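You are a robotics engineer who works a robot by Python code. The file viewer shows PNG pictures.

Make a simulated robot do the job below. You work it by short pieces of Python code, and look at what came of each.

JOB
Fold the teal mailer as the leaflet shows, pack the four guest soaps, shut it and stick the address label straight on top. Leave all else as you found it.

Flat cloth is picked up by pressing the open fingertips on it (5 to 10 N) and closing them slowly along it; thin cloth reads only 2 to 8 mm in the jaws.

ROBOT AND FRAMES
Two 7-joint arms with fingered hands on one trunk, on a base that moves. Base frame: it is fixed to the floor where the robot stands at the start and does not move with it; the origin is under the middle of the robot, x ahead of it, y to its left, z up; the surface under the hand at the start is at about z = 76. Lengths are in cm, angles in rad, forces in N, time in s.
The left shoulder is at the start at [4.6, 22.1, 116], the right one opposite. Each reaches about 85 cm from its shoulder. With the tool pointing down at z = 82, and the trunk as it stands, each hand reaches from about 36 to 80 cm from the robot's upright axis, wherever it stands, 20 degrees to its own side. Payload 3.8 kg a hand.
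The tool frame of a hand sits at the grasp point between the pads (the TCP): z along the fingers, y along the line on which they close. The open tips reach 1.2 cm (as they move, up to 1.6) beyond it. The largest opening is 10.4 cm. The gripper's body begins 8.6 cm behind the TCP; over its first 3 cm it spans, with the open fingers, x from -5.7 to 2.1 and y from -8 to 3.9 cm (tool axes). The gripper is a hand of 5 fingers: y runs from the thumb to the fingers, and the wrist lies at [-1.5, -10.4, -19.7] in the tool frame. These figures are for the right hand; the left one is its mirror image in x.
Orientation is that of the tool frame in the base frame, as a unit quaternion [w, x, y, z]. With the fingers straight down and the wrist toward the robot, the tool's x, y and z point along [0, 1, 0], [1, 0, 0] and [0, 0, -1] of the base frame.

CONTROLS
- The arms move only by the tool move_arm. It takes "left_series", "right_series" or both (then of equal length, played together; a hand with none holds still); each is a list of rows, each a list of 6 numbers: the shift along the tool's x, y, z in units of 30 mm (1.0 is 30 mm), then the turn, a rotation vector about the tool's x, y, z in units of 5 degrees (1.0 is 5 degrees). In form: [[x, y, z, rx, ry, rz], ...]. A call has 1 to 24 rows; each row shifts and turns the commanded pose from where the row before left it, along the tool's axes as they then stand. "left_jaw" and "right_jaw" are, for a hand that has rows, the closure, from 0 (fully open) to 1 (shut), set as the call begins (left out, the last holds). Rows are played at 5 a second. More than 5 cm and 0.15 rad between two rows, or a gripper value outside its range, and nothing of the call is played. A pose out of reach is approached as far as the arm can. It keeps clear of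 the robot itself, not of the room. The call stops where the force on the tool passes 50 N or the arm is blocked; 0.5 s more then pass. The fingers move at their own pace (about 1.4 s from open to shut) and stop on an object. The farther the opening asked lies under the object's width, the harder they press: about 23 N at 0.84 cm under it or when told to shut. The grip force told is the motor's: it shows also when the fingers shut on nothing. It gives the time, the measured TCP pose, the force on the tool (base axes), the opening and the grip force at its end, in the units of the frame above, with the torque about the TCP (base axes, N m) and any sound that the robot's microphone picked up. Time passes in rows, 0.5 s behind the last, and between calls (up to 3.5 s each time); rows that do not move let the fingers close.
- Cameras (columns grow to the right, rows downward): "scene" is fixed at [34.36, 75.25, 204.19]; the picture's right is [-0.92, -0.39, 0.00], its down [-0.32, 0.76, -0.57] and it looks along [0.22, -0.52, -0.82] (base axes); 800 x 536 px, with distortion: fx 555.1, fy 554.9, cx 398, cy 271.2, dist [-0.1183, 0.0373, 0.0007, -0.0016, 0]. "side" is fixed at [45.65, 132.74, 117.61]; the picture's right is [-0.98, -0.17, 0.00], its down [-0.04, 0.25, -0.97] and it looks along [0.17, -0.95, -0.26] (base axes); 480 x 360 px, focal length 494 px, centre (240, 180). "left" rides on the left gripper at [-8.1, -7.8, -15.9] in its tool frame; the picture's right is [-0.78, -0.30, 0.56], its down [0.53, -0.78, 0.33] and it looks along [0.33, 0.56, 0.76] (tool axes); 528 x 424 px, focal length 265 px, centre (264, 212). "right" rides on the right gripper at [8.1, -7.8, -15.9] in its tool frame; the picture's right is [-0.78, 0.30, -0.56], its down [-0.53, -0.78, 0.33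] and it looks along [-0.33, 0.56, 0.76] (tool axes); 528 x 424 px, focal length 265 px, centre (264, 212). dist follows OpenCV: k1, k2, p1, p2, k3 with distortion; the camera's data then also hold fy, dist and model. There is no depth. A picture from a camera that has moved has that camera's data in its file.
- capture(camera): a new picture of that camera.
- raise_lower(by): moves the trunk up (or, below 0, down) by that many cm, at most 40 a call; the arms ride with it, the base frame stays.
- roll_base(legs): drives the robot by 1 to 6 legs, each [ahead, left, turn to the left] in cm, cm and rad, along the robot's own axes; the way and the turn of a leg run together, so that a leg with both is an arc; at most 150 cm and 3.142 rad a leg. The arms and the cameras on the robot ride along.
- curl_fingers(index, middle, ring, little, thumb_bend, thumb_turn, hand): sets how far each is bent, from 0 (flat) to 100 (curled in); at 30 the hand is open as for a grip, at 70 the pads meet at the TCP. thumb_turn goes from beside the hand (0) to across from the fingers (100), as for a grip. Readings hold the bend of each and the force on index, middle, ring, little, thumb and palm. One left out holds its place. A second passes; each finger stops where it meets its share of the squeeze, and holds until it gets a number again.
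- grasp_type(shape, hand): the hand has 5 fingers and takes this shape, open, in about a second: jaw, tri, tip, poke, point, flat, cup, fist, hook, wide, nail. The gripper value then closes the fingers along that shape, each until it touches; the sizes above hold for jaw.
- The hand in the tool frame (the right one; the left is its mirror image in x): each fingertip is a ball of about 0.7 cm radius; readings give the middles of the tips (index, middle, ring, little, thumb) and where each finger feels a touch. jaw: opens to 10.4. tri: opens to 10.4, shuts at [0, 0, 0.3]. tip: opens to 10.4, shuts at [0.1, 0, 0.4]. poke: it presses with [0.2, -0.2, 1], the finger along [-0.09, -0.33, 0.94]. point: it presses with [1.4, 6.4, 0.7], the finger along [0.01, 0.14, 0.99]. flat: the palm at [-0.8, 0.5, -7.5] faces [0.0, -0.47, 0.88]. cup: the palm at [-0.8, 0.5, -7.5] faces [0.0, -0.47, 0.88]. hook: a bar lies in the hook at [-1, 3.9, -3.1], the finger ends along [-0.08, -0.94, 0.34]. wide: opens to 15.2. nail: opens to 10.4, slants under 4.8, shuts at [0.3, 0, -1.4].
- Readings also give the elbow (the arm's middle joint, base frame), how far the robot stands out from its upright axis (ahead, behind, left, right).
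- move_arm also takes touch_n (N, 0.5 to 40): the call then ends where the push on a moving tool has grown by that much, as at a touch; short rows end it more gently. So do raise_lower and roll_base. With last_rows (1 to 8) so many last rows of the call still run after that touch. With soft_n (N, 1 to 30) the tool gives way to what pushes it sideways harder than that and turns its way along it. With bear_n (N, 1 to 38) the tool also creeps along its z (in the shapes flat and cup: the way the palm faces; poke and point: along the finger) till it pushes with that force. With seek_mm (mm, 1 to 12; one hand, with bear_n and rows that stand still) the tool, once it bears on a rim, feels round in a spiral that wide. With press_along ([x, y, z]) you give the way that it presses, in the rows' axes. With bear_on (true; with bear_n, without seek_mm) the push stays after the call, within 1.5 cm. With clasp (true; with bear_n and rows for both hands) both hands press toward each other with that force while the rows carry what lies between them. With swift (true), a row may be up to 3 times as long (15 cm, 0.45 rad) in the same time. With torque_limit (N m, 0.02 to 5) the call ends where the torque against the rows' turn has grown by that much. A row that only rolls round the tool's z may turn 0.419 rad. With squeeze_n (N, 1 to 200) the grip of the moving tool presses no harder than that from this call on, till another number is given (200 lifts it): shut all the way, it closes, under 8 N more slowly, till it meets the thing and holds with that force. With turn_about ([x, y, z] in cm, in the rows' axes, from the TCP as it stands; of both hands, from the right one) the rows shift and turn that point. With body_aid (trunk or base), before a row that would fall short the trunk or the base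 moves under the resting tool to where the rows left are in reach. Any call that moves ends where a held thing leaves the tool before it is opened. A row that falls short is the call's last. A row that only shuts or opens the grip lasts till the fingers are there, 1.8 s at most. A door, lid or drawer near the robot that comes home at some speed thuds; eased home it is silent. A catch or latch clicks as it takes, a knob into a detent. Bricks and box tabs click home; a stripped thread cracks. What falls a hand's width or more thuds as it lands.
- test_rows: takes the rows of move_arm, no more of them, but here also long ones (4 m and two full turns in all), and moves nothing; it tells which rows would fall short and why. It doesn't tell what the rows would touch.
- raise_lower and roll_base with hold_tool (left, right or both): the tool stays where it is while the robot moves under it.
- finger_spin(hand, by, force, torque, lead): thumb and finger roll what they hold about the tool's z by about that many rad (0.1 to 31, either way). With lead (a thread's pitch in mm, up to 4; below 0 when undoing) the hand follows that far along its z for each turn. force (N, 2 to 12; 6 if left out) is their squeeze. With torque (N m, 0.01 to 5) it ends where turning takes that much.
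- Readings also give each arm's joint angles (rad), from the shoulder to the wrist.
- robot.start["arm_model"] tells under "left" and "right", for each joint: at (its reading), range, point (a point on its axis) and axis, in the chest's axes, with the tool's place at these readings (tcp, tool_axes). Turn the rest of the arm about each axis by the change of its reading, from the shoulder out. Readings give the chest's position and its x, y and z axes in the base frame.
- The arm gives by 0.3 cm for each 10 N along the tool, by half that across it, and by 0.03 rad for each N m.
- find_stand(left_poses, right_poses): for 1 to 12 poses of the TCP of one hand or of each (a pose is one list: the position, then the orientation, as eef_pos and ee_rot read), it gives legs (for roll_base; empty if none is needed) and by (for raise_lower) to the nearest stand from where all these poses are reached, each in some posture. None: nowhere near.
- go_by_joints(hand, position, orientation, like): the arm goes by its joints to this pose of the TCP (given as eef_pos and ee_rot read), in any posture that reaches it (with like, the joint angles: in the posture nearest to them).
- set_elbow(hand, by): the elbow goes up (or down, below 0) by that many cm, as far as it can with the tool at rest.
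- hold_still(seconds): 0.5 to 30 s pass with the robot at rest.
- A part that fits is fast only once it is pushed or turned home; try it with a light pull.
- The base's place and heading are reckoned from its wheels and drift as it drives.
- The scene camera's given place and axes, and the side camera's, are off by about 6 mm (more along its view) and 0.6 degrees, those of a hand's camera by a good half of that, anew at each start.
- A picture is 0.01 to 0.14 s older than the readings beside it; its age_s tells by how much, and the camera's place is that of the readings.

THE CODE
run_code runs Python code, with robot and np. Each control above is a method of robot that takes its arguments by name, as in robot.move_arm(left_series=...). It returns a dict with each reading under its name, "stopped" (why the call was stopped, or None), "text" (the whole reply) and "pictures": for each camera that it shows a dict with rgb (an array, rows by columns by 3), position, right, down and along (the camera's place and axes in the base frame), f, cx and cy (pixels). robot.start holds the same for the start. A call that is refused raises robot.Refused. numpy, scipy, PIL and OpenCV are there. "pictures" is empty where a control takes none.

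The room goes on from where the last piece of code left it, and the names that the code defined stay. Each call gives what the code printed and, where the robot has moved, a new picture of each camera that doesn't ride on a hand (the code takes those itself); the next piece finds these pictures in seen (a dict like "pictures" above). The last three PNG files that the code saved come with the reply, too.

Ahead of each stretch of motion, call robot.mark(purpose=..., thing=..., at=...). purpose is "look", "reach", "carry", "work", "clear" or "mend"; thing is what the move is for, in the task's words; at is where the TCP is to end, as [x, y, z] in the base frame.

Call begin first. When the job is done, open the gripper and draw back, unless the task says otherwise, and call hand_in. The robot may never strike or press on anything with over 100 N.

Request:
begin()

```text
The code runs in /workdir/runs/start0.
t: 0.0
left_eef_pos: [43.75, 25.7, 102.29]
left_ee_rot: [-0.001, 0.707, 0.707, 0.0]
left_ft_force: [0.4, 0.4, -0.4]
left_torque: [0.0, -0.01, 0.0]
left_finger_gap: 10.37
left_gripper_force: 0.1
left_shape: jaw
left_bend: [30.0, 30.0, 30.0, 30.0, 30.0, 97.0]
left_finger forces: [0.0, 0.0, 0.0, 0.1, 0.0, 0.1]
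left_fingertips: [[-0.56, 5.76, 0.34], [1.15, 5.81, 0.35], [2.79, 6.02, -0.05], [4.33, 5.74, -1.88], [-0.01, -5.87, 0.17]]
left_joint angles: [0.571, 0.747, -0.033, 2.34, 0.777, -1.92, 0.55]
left_elbow: [16.32, 42.05, 97.7]
right_eef_pos: [44.92, -10.58, 96.96]
right_ee_rot: [0.001, 0.707, 0.707, -0.001]
right_ft_force: [0.4, 0.1, -0.2]
right_torque: [0.02, -0.01, -0.01]
right_finger_gap: 10.34
right_gripper_force: 0.0
right_shape: jaw
right_bend: [30.0, 30.0, 30.0, 30.0, 30.0, 97.0]
right_finger forces: [0.1, 0.0, 0.0, 0.0, 0.0, 0.1]
right_fingertips: [[0.58, 5.81, 0.31], [-1.19, 5.92, 0.4], [-2.79, 5.95, -0.03], [-4.39, 5.67, -1.87], [0.02, -5.93, 0.24]]
right_joint angles: [0.471, -0.058, -0.323, 2.283, -0.162, -2.007, 0.225]
right_elbow: [17.36, -19.62, 89.61]
trunk travel left (down, up): [-23.8, 21.9]
robot x, y, heading: [0.05, -0.3, 0.001]
stands out: [52.4, 31.6, 49.7, 29.7]
chest position: [0.62, 0.03, 116.4]
chest axes: [[0.992, 0.0, -0.1266], [0.0, 1.0, -0.0001], [0.1266, 0.0001, 0.992]]
at 0 s; pictures: scene, side
```

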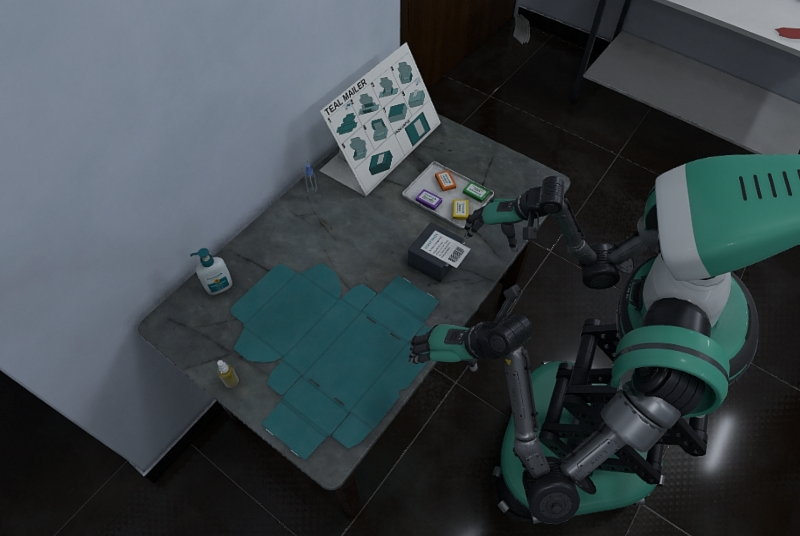

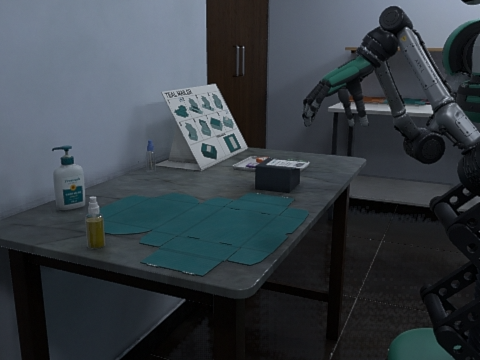

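```python
from PIL import Image
import cv2, os, json
print(robot.start.keys())
print(robot.start['pictures'].keys())
pics={}
for c in ['scene','side','left','right']:
    r=robot.capture(camera=c)
    pics[c]=r['pictures'][c]
    print(c,{k:v for k,v in pics[c].items() if k!='rgb'})
def save(img,name,scale=1,box=None,gain=1.0):
    a=img if box is None else img[box[1]:box[3],box[0]:box[2]]
    a=np.clip(a.astype(float)*gain,0,255).astype(np.uint8)
    a=cv2.resize(a,None,fx=scale,fy=scale,interpolation=cv2.INTER_CUBIC)
    Image.fromarray(a).save(name)
save(pics['left']['rgb'],'l.png',2)
save(pics['right']['rgb'],'r.png',2)
save(pics['scene']['rgb'],'s.png',6,(310,35,450,200),1.2)
print(robot.start['arm_model'])
print([m for m in dir(robot) if not m.startswith('_')])
```

```text
dict_keys(['stopped', 'text', 't', 'left_eef_pos', 'left_ee_rot', 'left_ft_force', 'left_torque', 'left_finger_gap', 'left_gripper_force', 'left_shape', 'left_bend', 'left_finger forces', 'left_fingertips', 'left_joint angles', 'left_elbow', 'right_eef_pos', 'right_ee_rot', 'right_ft_force', 'right_torque', 'right_finger_gap', 'right_gripper_force', 'right_shape', 'right_bend', 'right_finger forces', 'right_fingertips', 'right_joint angles', 'right_elbow', 'trunk travel left (down, up)', 'robot x, y, heading', 'stands out', 'chest position', 'chest axes', 'pictures', 'arm_model'])
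dict_keys(['scene', 'right', 'left', 'side'])
scene {'position': array([ 34.36,  75.25, 204.19]), 'right': array([-0.9206, -0.3906,  0.    ]), 'down': array([-0.3215,  0.7576, -0.568 ]), 'along': array([ 0.2219, -0.5229, -0.823 ]), 'f': 555.1, 'cx': 398.0, 'cy': 271.2, 'fy': 554.9, 'dist': array([-0.1183,  0.0373,  0.0007, -0.0016,  0.    ]), 'model': 'radial', 'age_s': 0.049}
side {'position': array([ 45.65, 132.74, 117.61]), 'right': array([-0.985 , -0.1726,  0.    ]), 'down': array([-0.0442,  0.252 , -0.9667]), 'along': array([ 0.1669, -0.9522, -0.2559]), 'f': 494.5, 'cx': 240.0, 'cy': 180.0, 'age_s': 0.032}
left {'position': array([ 35.92,  17.56, 118.09]), 'right': array([-0.2943, -0.7772, -0.5562]), 'down': array([-0.7781,  0.5328, -0.3328]), 'along': array([ 0.555 ,  0.3347, -0.7615]), 'f': 265.0, 'cx': 264.0, 'cy': 212.0, 'age_s': 0.032}
right {'position': array([ 36.94,  -2.57, 112.75]), 'right': array([ 0.2969, -0.7755,  0.5572]), 'down': array([-0.777 , -0.5354, -0.3313]), 'along': array([ 0.5552, -0.3345, -0.7615]), 'f': 265.0, 'cx': 264.0, 'cy': 212.0, 'age_s': 0.048}
{'left': {'at': [0.5716, 0.74648, -0.03386, 2.34101, 0.77597, -1.91934, 0.54926], 'range': [[-1.15192, 2.96706], [-0.40143, 2.56563], [-2.56563, 2.56563], [0.03491, 2.51327], [-2.86234, 2.86234], [-2.00713, 2.00713], [-3.00197, 3.00197]], 'point': [[3.97, 15.2, 0.02], [3.97, 22.1, 0.03], [7.45, 28.05, -5.38], [18.1, 41.86, -16.46], [24.22, 38.1, -8.26], [31.7, 27.16, 9.68], [35.54, 27.16, 5.74]], 'axis': [[0.0, -1.0, -0.0001], [0.841, 0.0, 0.5411], [-0.3972, -0.6791, 0.6173], [0.3388, -0.7336, -0.5891], [-0.3356, 0.4907, -0.8041], [-0.3738, -0.8529, -0.3645], [-0.6981, 0.0, 0.716]], 'slides': [False, False, False, False, False, False, False], 'tcp': [44.56, 25.66, -8.57], 'tool_axes': [[0.0, 1.0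, 0.0001], [0.992, 0.0, 0.1266], [0.1266, 0.0001, -0.992]]}, 'right': {'at': [0.47159, -0.05725, -0.32306, 2.28272, -0.16197, -2.008, 0.2255], 'range': [[-1.15192, 2.96706], [-0.40143, 2.56563], [-2.56563, 2.56563], [0.03491, 2.51327], [-2.86234, 2.86234], [-2.00713, 2.00713], [-3.00197, 3.00197]], 'point': [[3.97, -15.22, 0.02], [3.97, -22.12, 0.02], [7.95, -21.62, -7.77], [19.7, -19.51, -24.62], [25.87, -16.64, -16.1], [33.38, -12.12, 4.41], [37.22, -12.12, 0.47]], 'axis': [[0.0, -1.0, -0.0001], [-0.8907, 0.0, -0.4545], [0.4538, 0.0574, -0.8893], [0.3075, -0.9467, 0.0958], [0.3368, 0.2025, 0.9196], [0.16, -0.9747, 0.156], [0.6981, 0.0, -0.716]], 'slides': [False, False, False, False, False, False, False], 'tcp': [46.23, -10.62, -13.84], 'tool_axes': [[0.0001, 1.0, 0.0001], [0.992, -0.0001, 0.1266], [0.1266, 0.0001, -0.992]]}}
['Refused', 'start']
at 0 s; pictures: l.png, r.png, s.png
```

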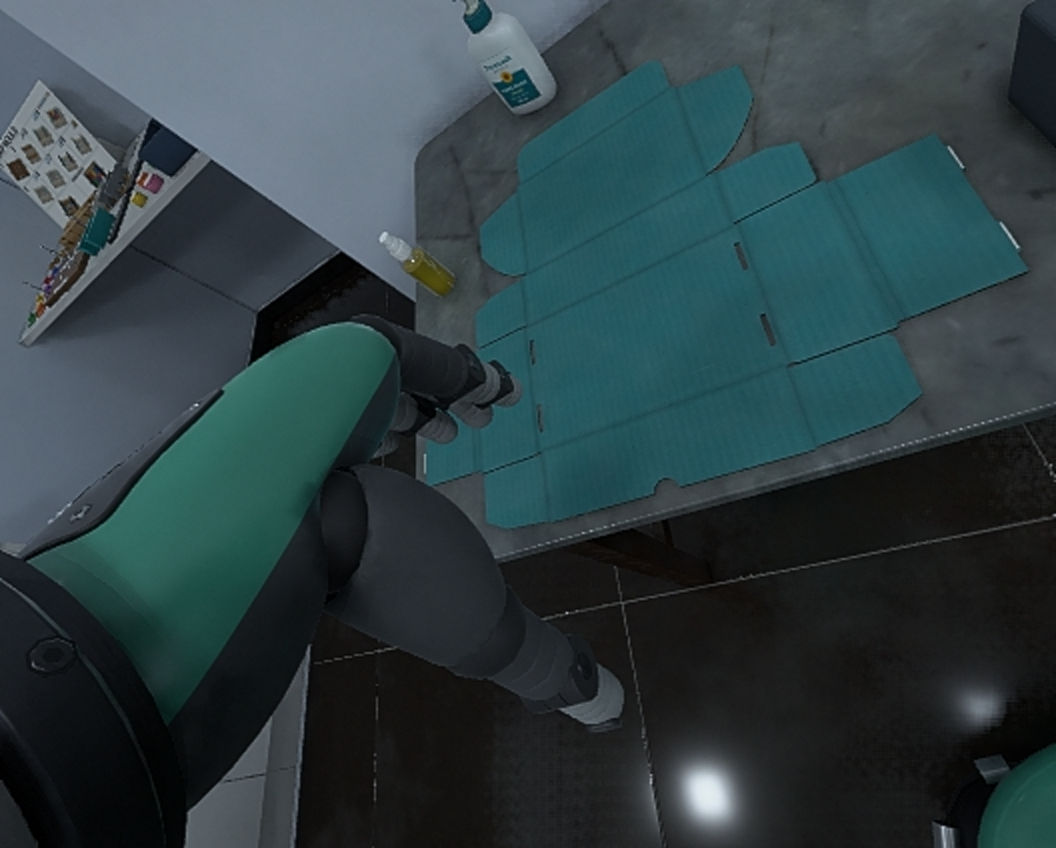

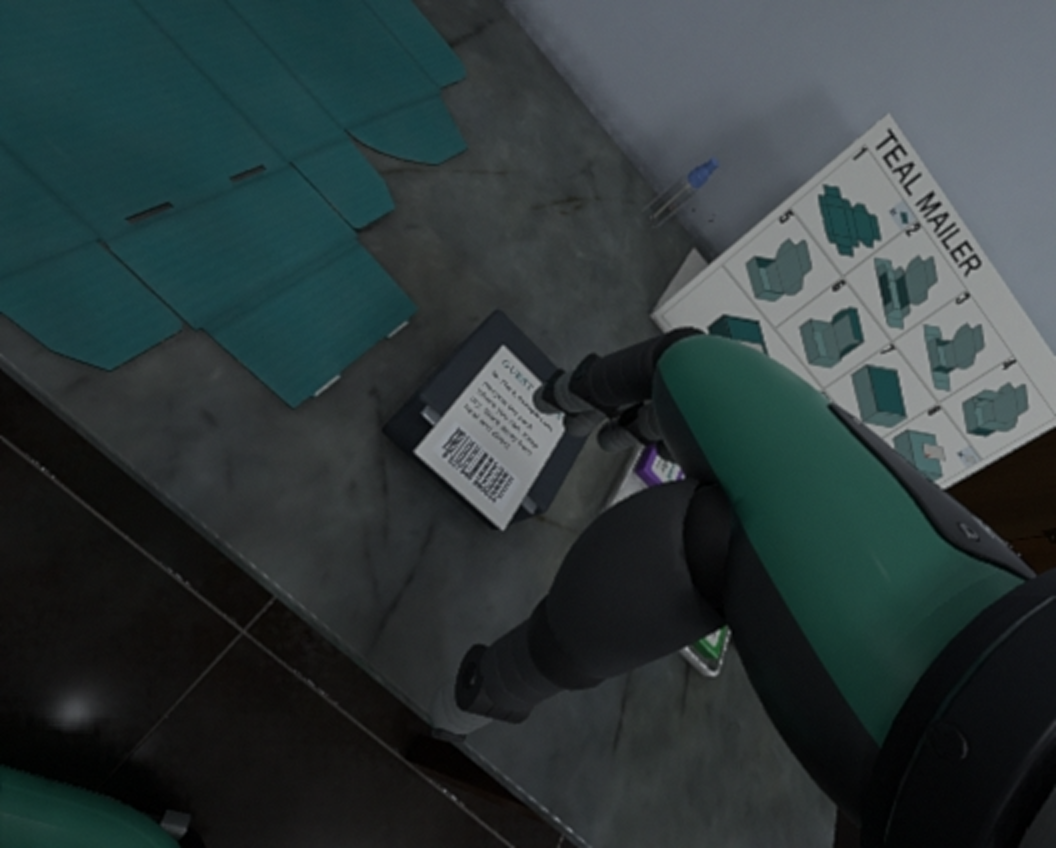

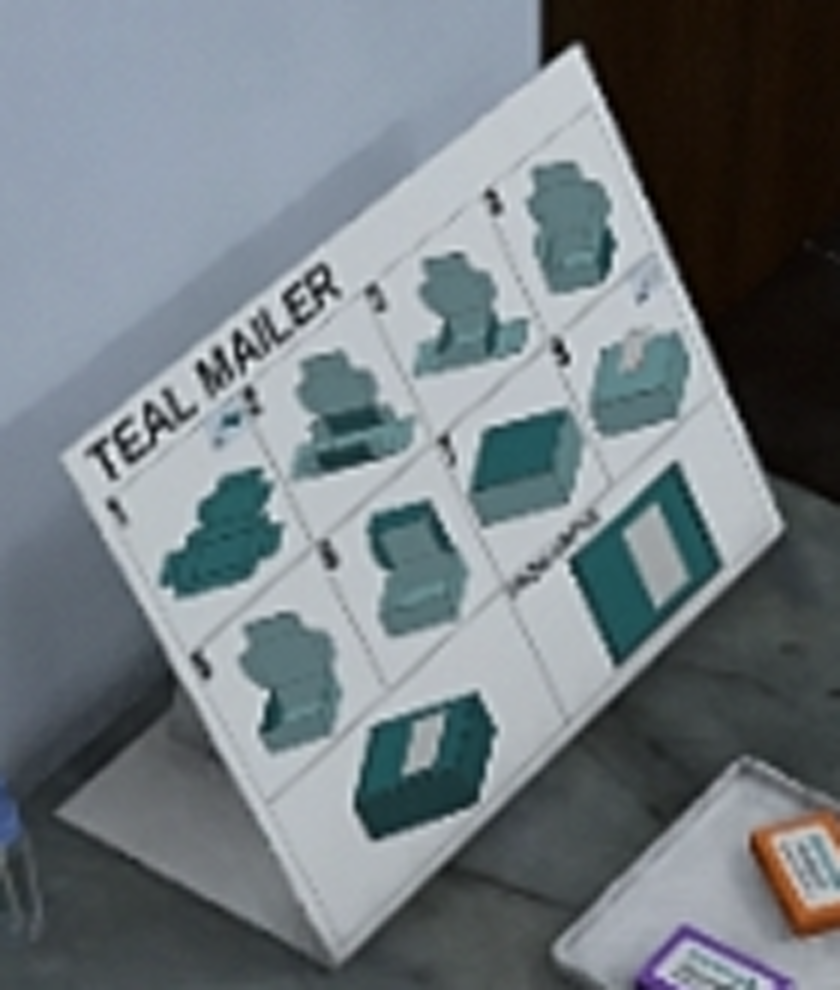

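```python
from scipy.spatial.transform import Rotation as Rot
def proj(p,P):
    P=np.asarray(P,float); d=P-p['position']
    x=d@p['right']; y=d@p['down']; z=d@p['along']
    x=x/z; y=y/z
    if 'dist' in p and p['dist'] is not None:
        k1,k2,p1,p2,k3=p['dist']; r2=x*x+y*y
        f=1+k1*r2+k2*r2*r2+k3*r2**3
        x,y=x*f+2*p1*x*y+p2*(r2+2*x*x), y*f+p1*(r2+2*y*y)+2*p2*x*y
    u=p['cx']+p['f']*x; v=p['cy']+p.get('fy',p['f'])*y
    u=np.where(z>0,u,-1e4)
    return np.stack([u,v],-1)
def ray(p,uv):
    K=np.array([[p['f'],0,p['cx']],[0,p.get('fy',p['f']),p['cy']],[0,0,1]],float)
    D=np.asarray(p['dist'],float) if 'dist' in p else np.zeros(5)
    x,y=cv2.undistortPoints(np.array([[uv]],float),K,D)[0,0]
    d=p['along']+x*p['right']+y*p['down']
    return d/np.linalg.norm(d)
def onz(p,uv,z):
    d=ray(p,uv); return p['position']+d*(z-p['position'][2])/d[2]
def tri(obs):
    A=np.zeros((3,3));b=np.zeros(3)
    for p,uv in obs:
        d=ray(p,uv);M=np.eye(3)-np.outer(d,d);A+=M;b+=M@p['position']
    X=np.linalg.solve(A,b)
    return X,[np.round(proj(p,X)-np.array(uv),1) for p,uv in obs]
def avg(c,n=6):
    ps=[robot.capture(camera=c)['pictures'][c] for i in range(n)]
    p=dict(ps[-1]); p['rgb']=np.mean([q['rgb'] for q in ps],0).astype(np.float32); return p
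def ortho(p,x0,x1,y0,y1,z,s=15,gain=1.5,grid=5):
    # picture: up = +x, left = +y
    xs=x1-(np.arange(int((x1-x0)*s)))/s; ys=y1-(np.arange(int((y1-y0)*s)))/s
    X,Y=np.meshgrid(xs,ys,indexing='ij')
    uv=proj(p,np.stack([X,Y,np.full_like(X,z)],-1)).astype(np.float32)
    im=cv2.remap(p['rgb'].astype(np.float32),uv[...,0],uv[...,1],cv2.INTER_CUBIC)
    im=np.clip(im*gain,0,255).astype(np.uint8).copy()
    if grid:
        for x in np.arange(np.ceil(x0/grid)*grid,x1,grid):
            r=int(round((x1-x)*s)); cv2.line(im,(0,r),(12,r),(255,255,0),1); cv2.putText(im,'%g'%x,(14,r+4),0,0.4,(255,255,0),1)
            for y in np.arange(np.ceil(y0/grid)*grid,y1,grid):
                c=int(round((y1-y)*s)); cv2.drawMarker(im,(c,r),(255,255,0),cv2.MARKER_CROSS,5,1)
        for y in np.arange(np.ceil(y0/grid)*grid,y1,grid):
            c=int(round((y1-y)*s)); cv2.putText(im,'%g'%y,(c-8,12),0,0.4,(255,255,0),1)
    return im
P0={c:avg(c,8) for c in ['scene','side','left','right']}
Image.fromarray(ortho(P0['scene'],35,105,-55,62,76,s=11)).save('a.png')
Image.fromarray(ortho(P0['left'],38,95,-5,60,76,s=18)).save('b.png')
Image.fromarray(ortho(P0['right'],38,95,-30,40,76,s=16,gain=2)).save('c.png')
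```

```text
at 0 s; pictures: a.png, b.png, c.png
```

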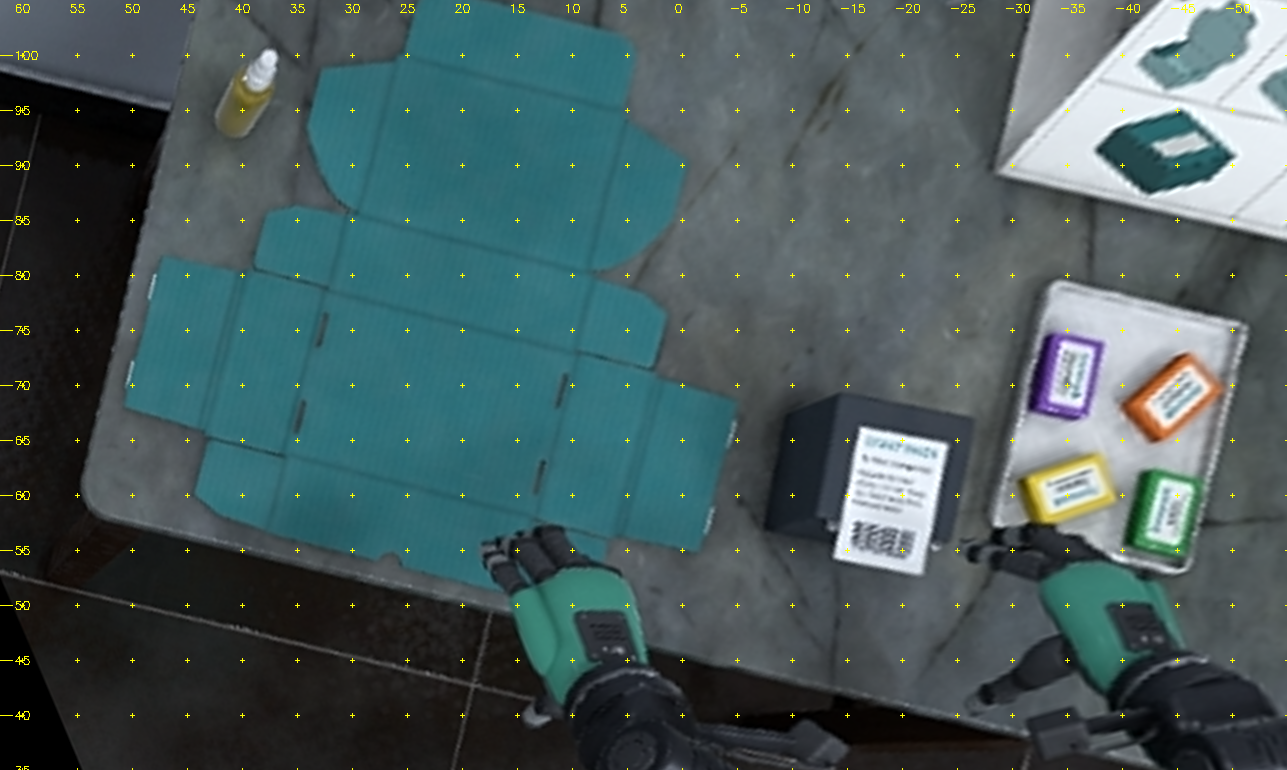

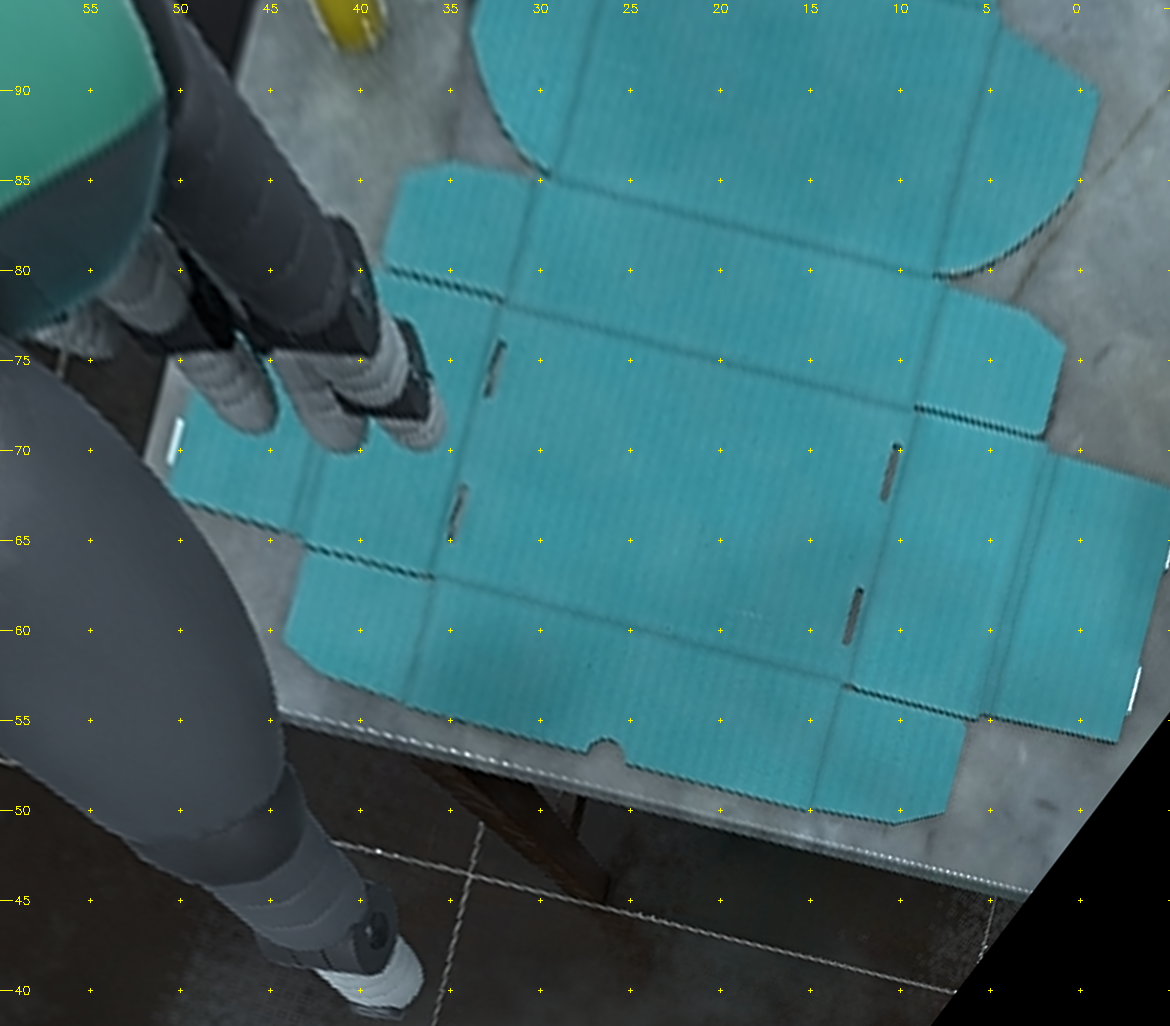

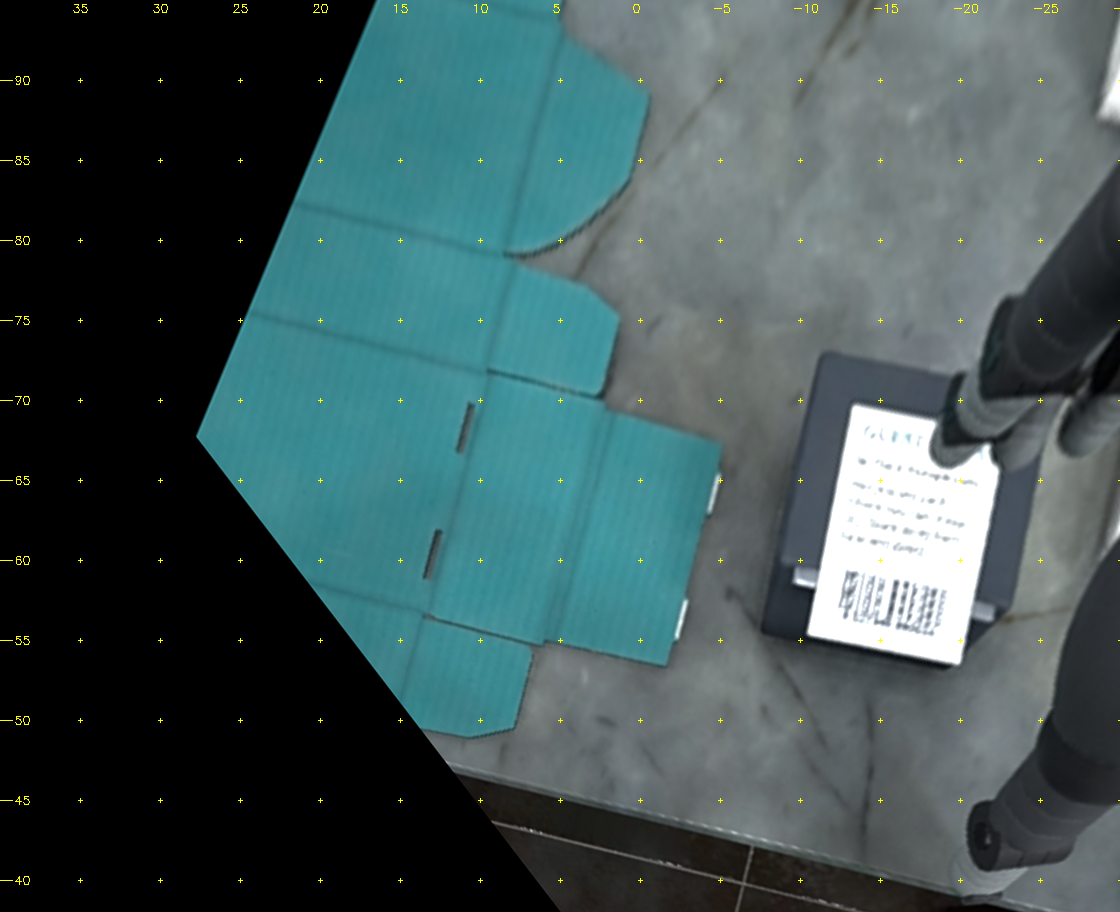

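```python
sc=P0['scene']; rr=P0['right']; sd=P0['side']; ll=P0['left']
# leaflet corners in scene
cs={'tl':(310+60/6,35+455/6),'tr':(310+580/6,35+42/6),'br':(310+787/6,35+527/6),'bl':(310+337/6,35+968/6)}
print(tri([(sc,cs['tl']),(rr,(889/2,114/2)),(sd,(162,91))]))
print(tri([(sc,cs['bl']),(rr,(651/2,315/2)),(sd,(202,170))]))
print(tri([(sc,cs['tr']),(sd,(215,83))]))
print(tri([(sc,cs['br']),(sd,(248,148))]))
TL=tri([(sc,cs['tl']),(rr,(889/2,114/2)),(sd,(162,91))])[0]
BL=tri([(sc,cs['bl']),(rr,(651/2,315/2)),(sd,(202,170))])[0]
TR=tri([(sc,cs['tr']),(sd,(215,83))])[0]
def plane(p,O,U,V,w,h,gain=1.3):
    a,b=np.meshgrid(np.linspace(-.03,1.03,w),np.linspace(-.03,1.03,h))
    P=O+a[...,None]*U+b[...,None]*V
    uv=proj(p,P).astype(np.float32)
    return np.clip(cv2.remap(p['rgb'].astype(np.float32),uv[...,0],uv[...,1],cv2.INTER_LANCZOS4)*gain,0,255).astype(np.uint8)
Image.fromarray(plane(avg('right',20),TL,TR-TL,BL-TL,1300,1100,1.9)).save('a.png')
Image.fromarray(plane(avg('scene',20),TL,TR-TL,BL-TL,1300,1100,1.2)).save('b.png')
save(sd['rgb'],'c.png',4,(40,120,380,310),1.6)
```

```text
(array([102.30525114, -31.64251855, 103.11082558]), [array([ 3.9, -1.1]), array([ 1.2, -4.1]), array([-1.9,  1.8])])
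(array([ 87.75624897, -28.24567328,  76.84431253]), [array([ 3.5, -0.5]), array([ 0.4, -2.7]), array([-1.6,  1.3])])
(array([ 92.32660075, -70.04243221, 104.2425964 ]), [array([1.9, 0.7]), array([-1.6, -0.4])])
(array([ 78.14567983, -67.69519615,  77.86111436]), [array([2.1, 0.8]), array([-1.8, -0.4])])
at 0 s; pictures: a.png, b.png, c.png
```

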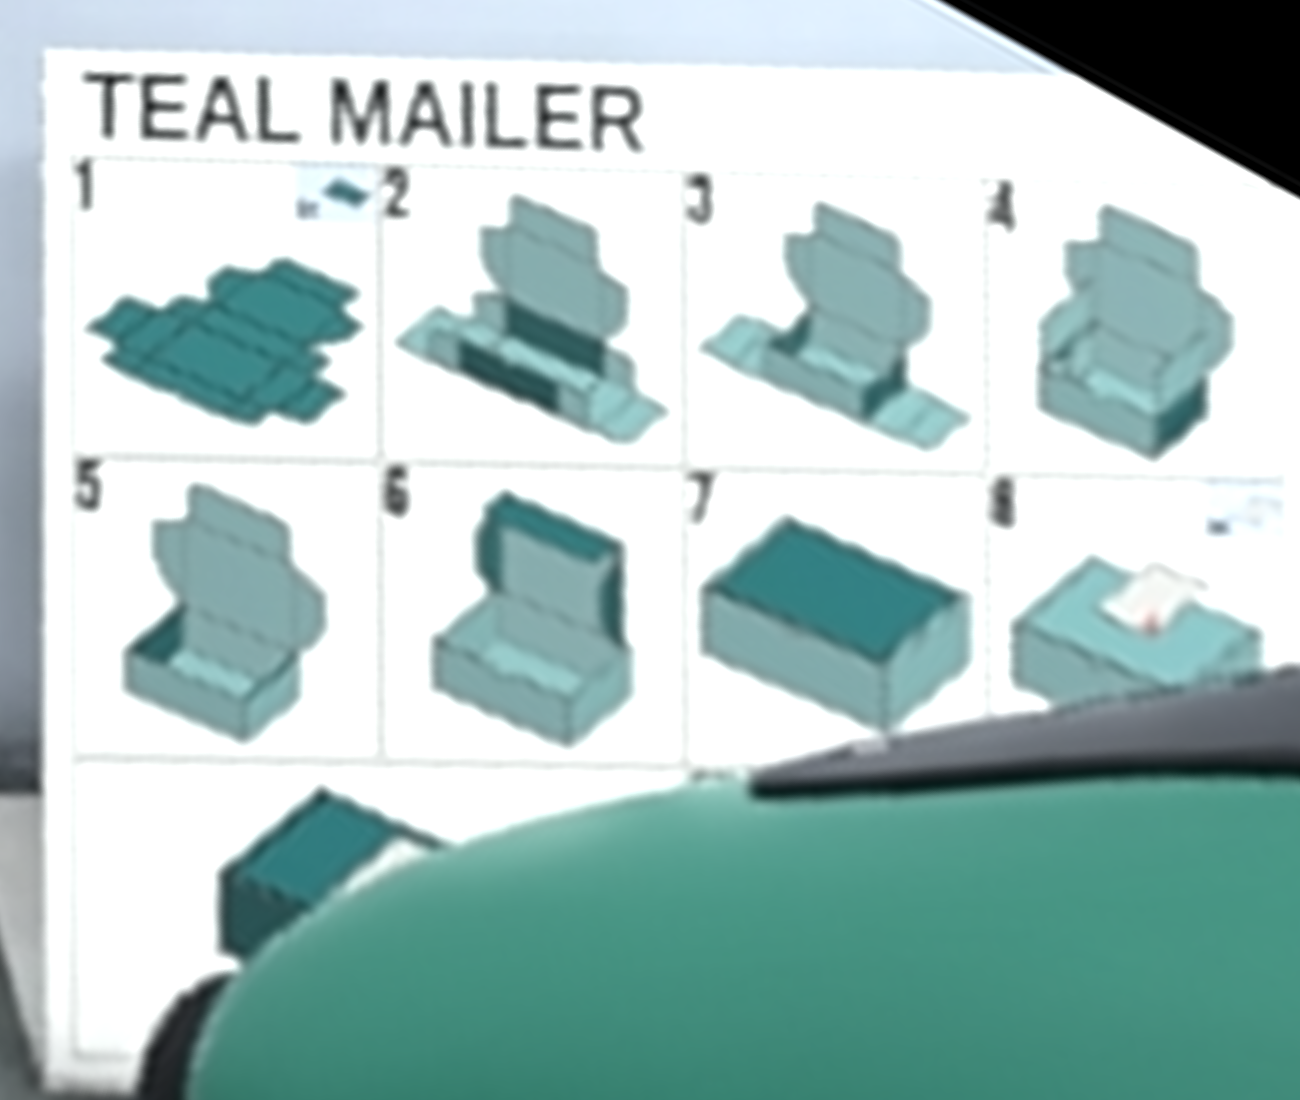

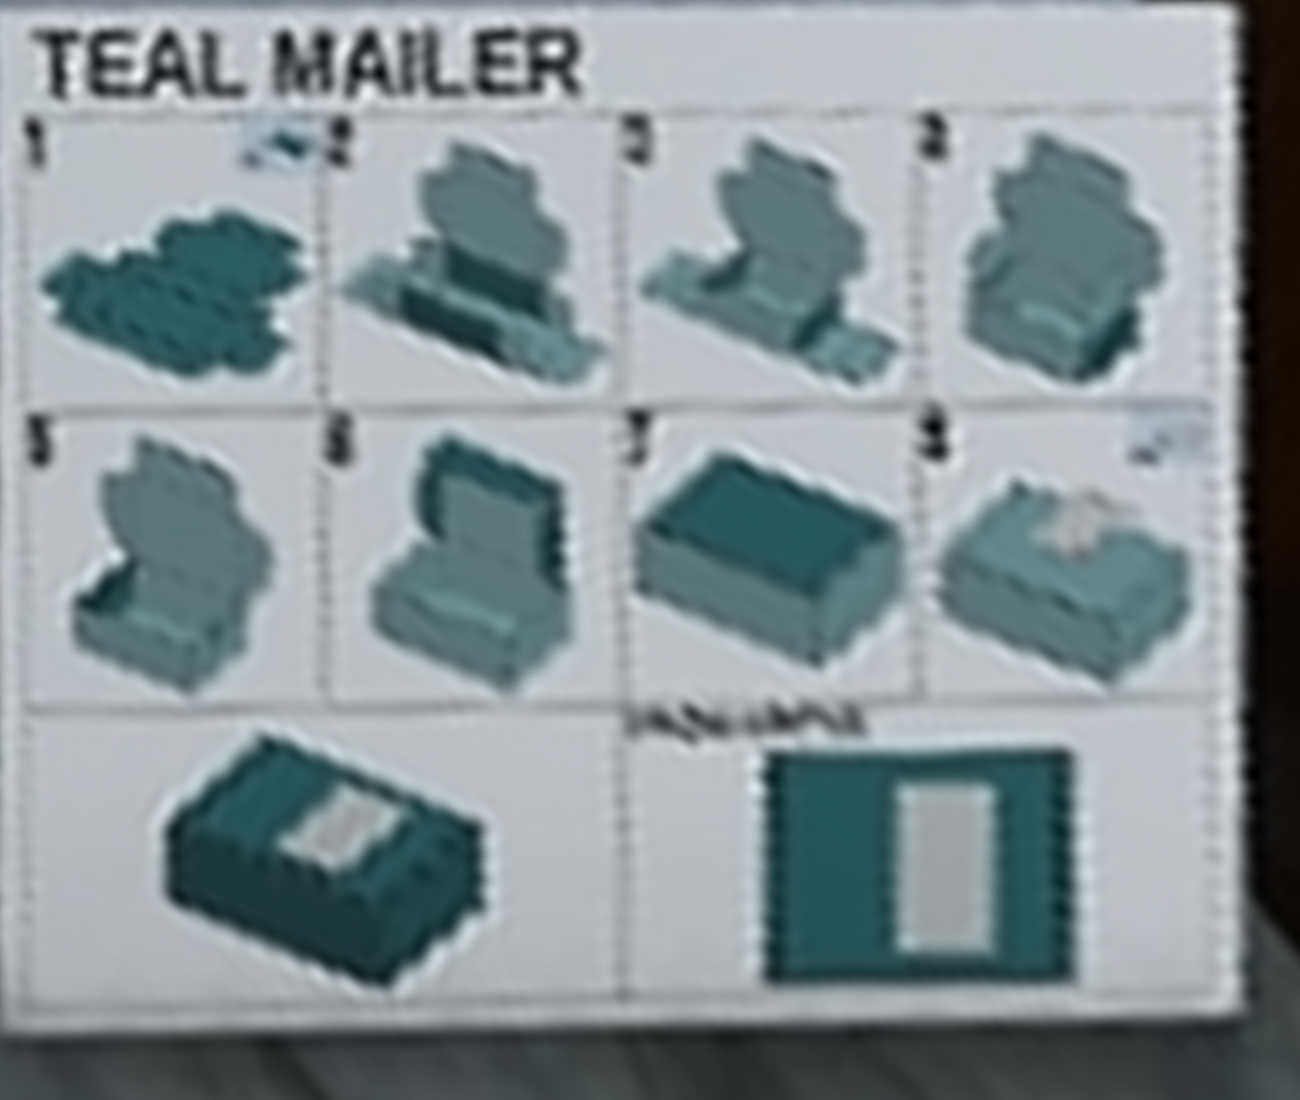

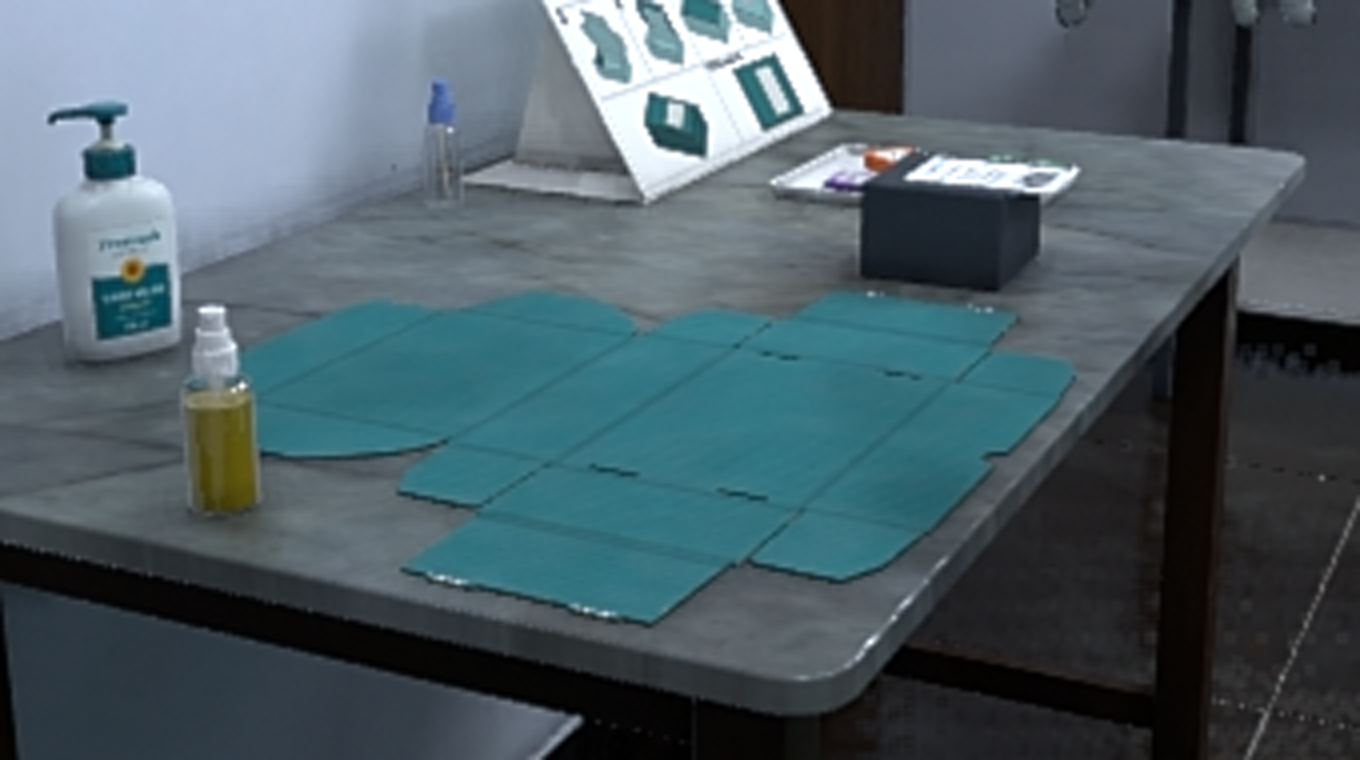

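```python
ll=avg('left',16); rr=avg('right',16); sd=avg('side',16); sc=avg('scene',16)
P0=dict(left=ll,right=rr,side=sd,scene=sc)
save(ll['rgb'],'a.png',5,(280,20,528,280),1.5)
save(rr['rgb'],'b.png',5,(0,0,300,280),2)
save(sd['rgb'],'c.png',6,(90,180,320,290),1.7)
```

```text
at 0 s; pictures: a.png, b.png, c.png
```

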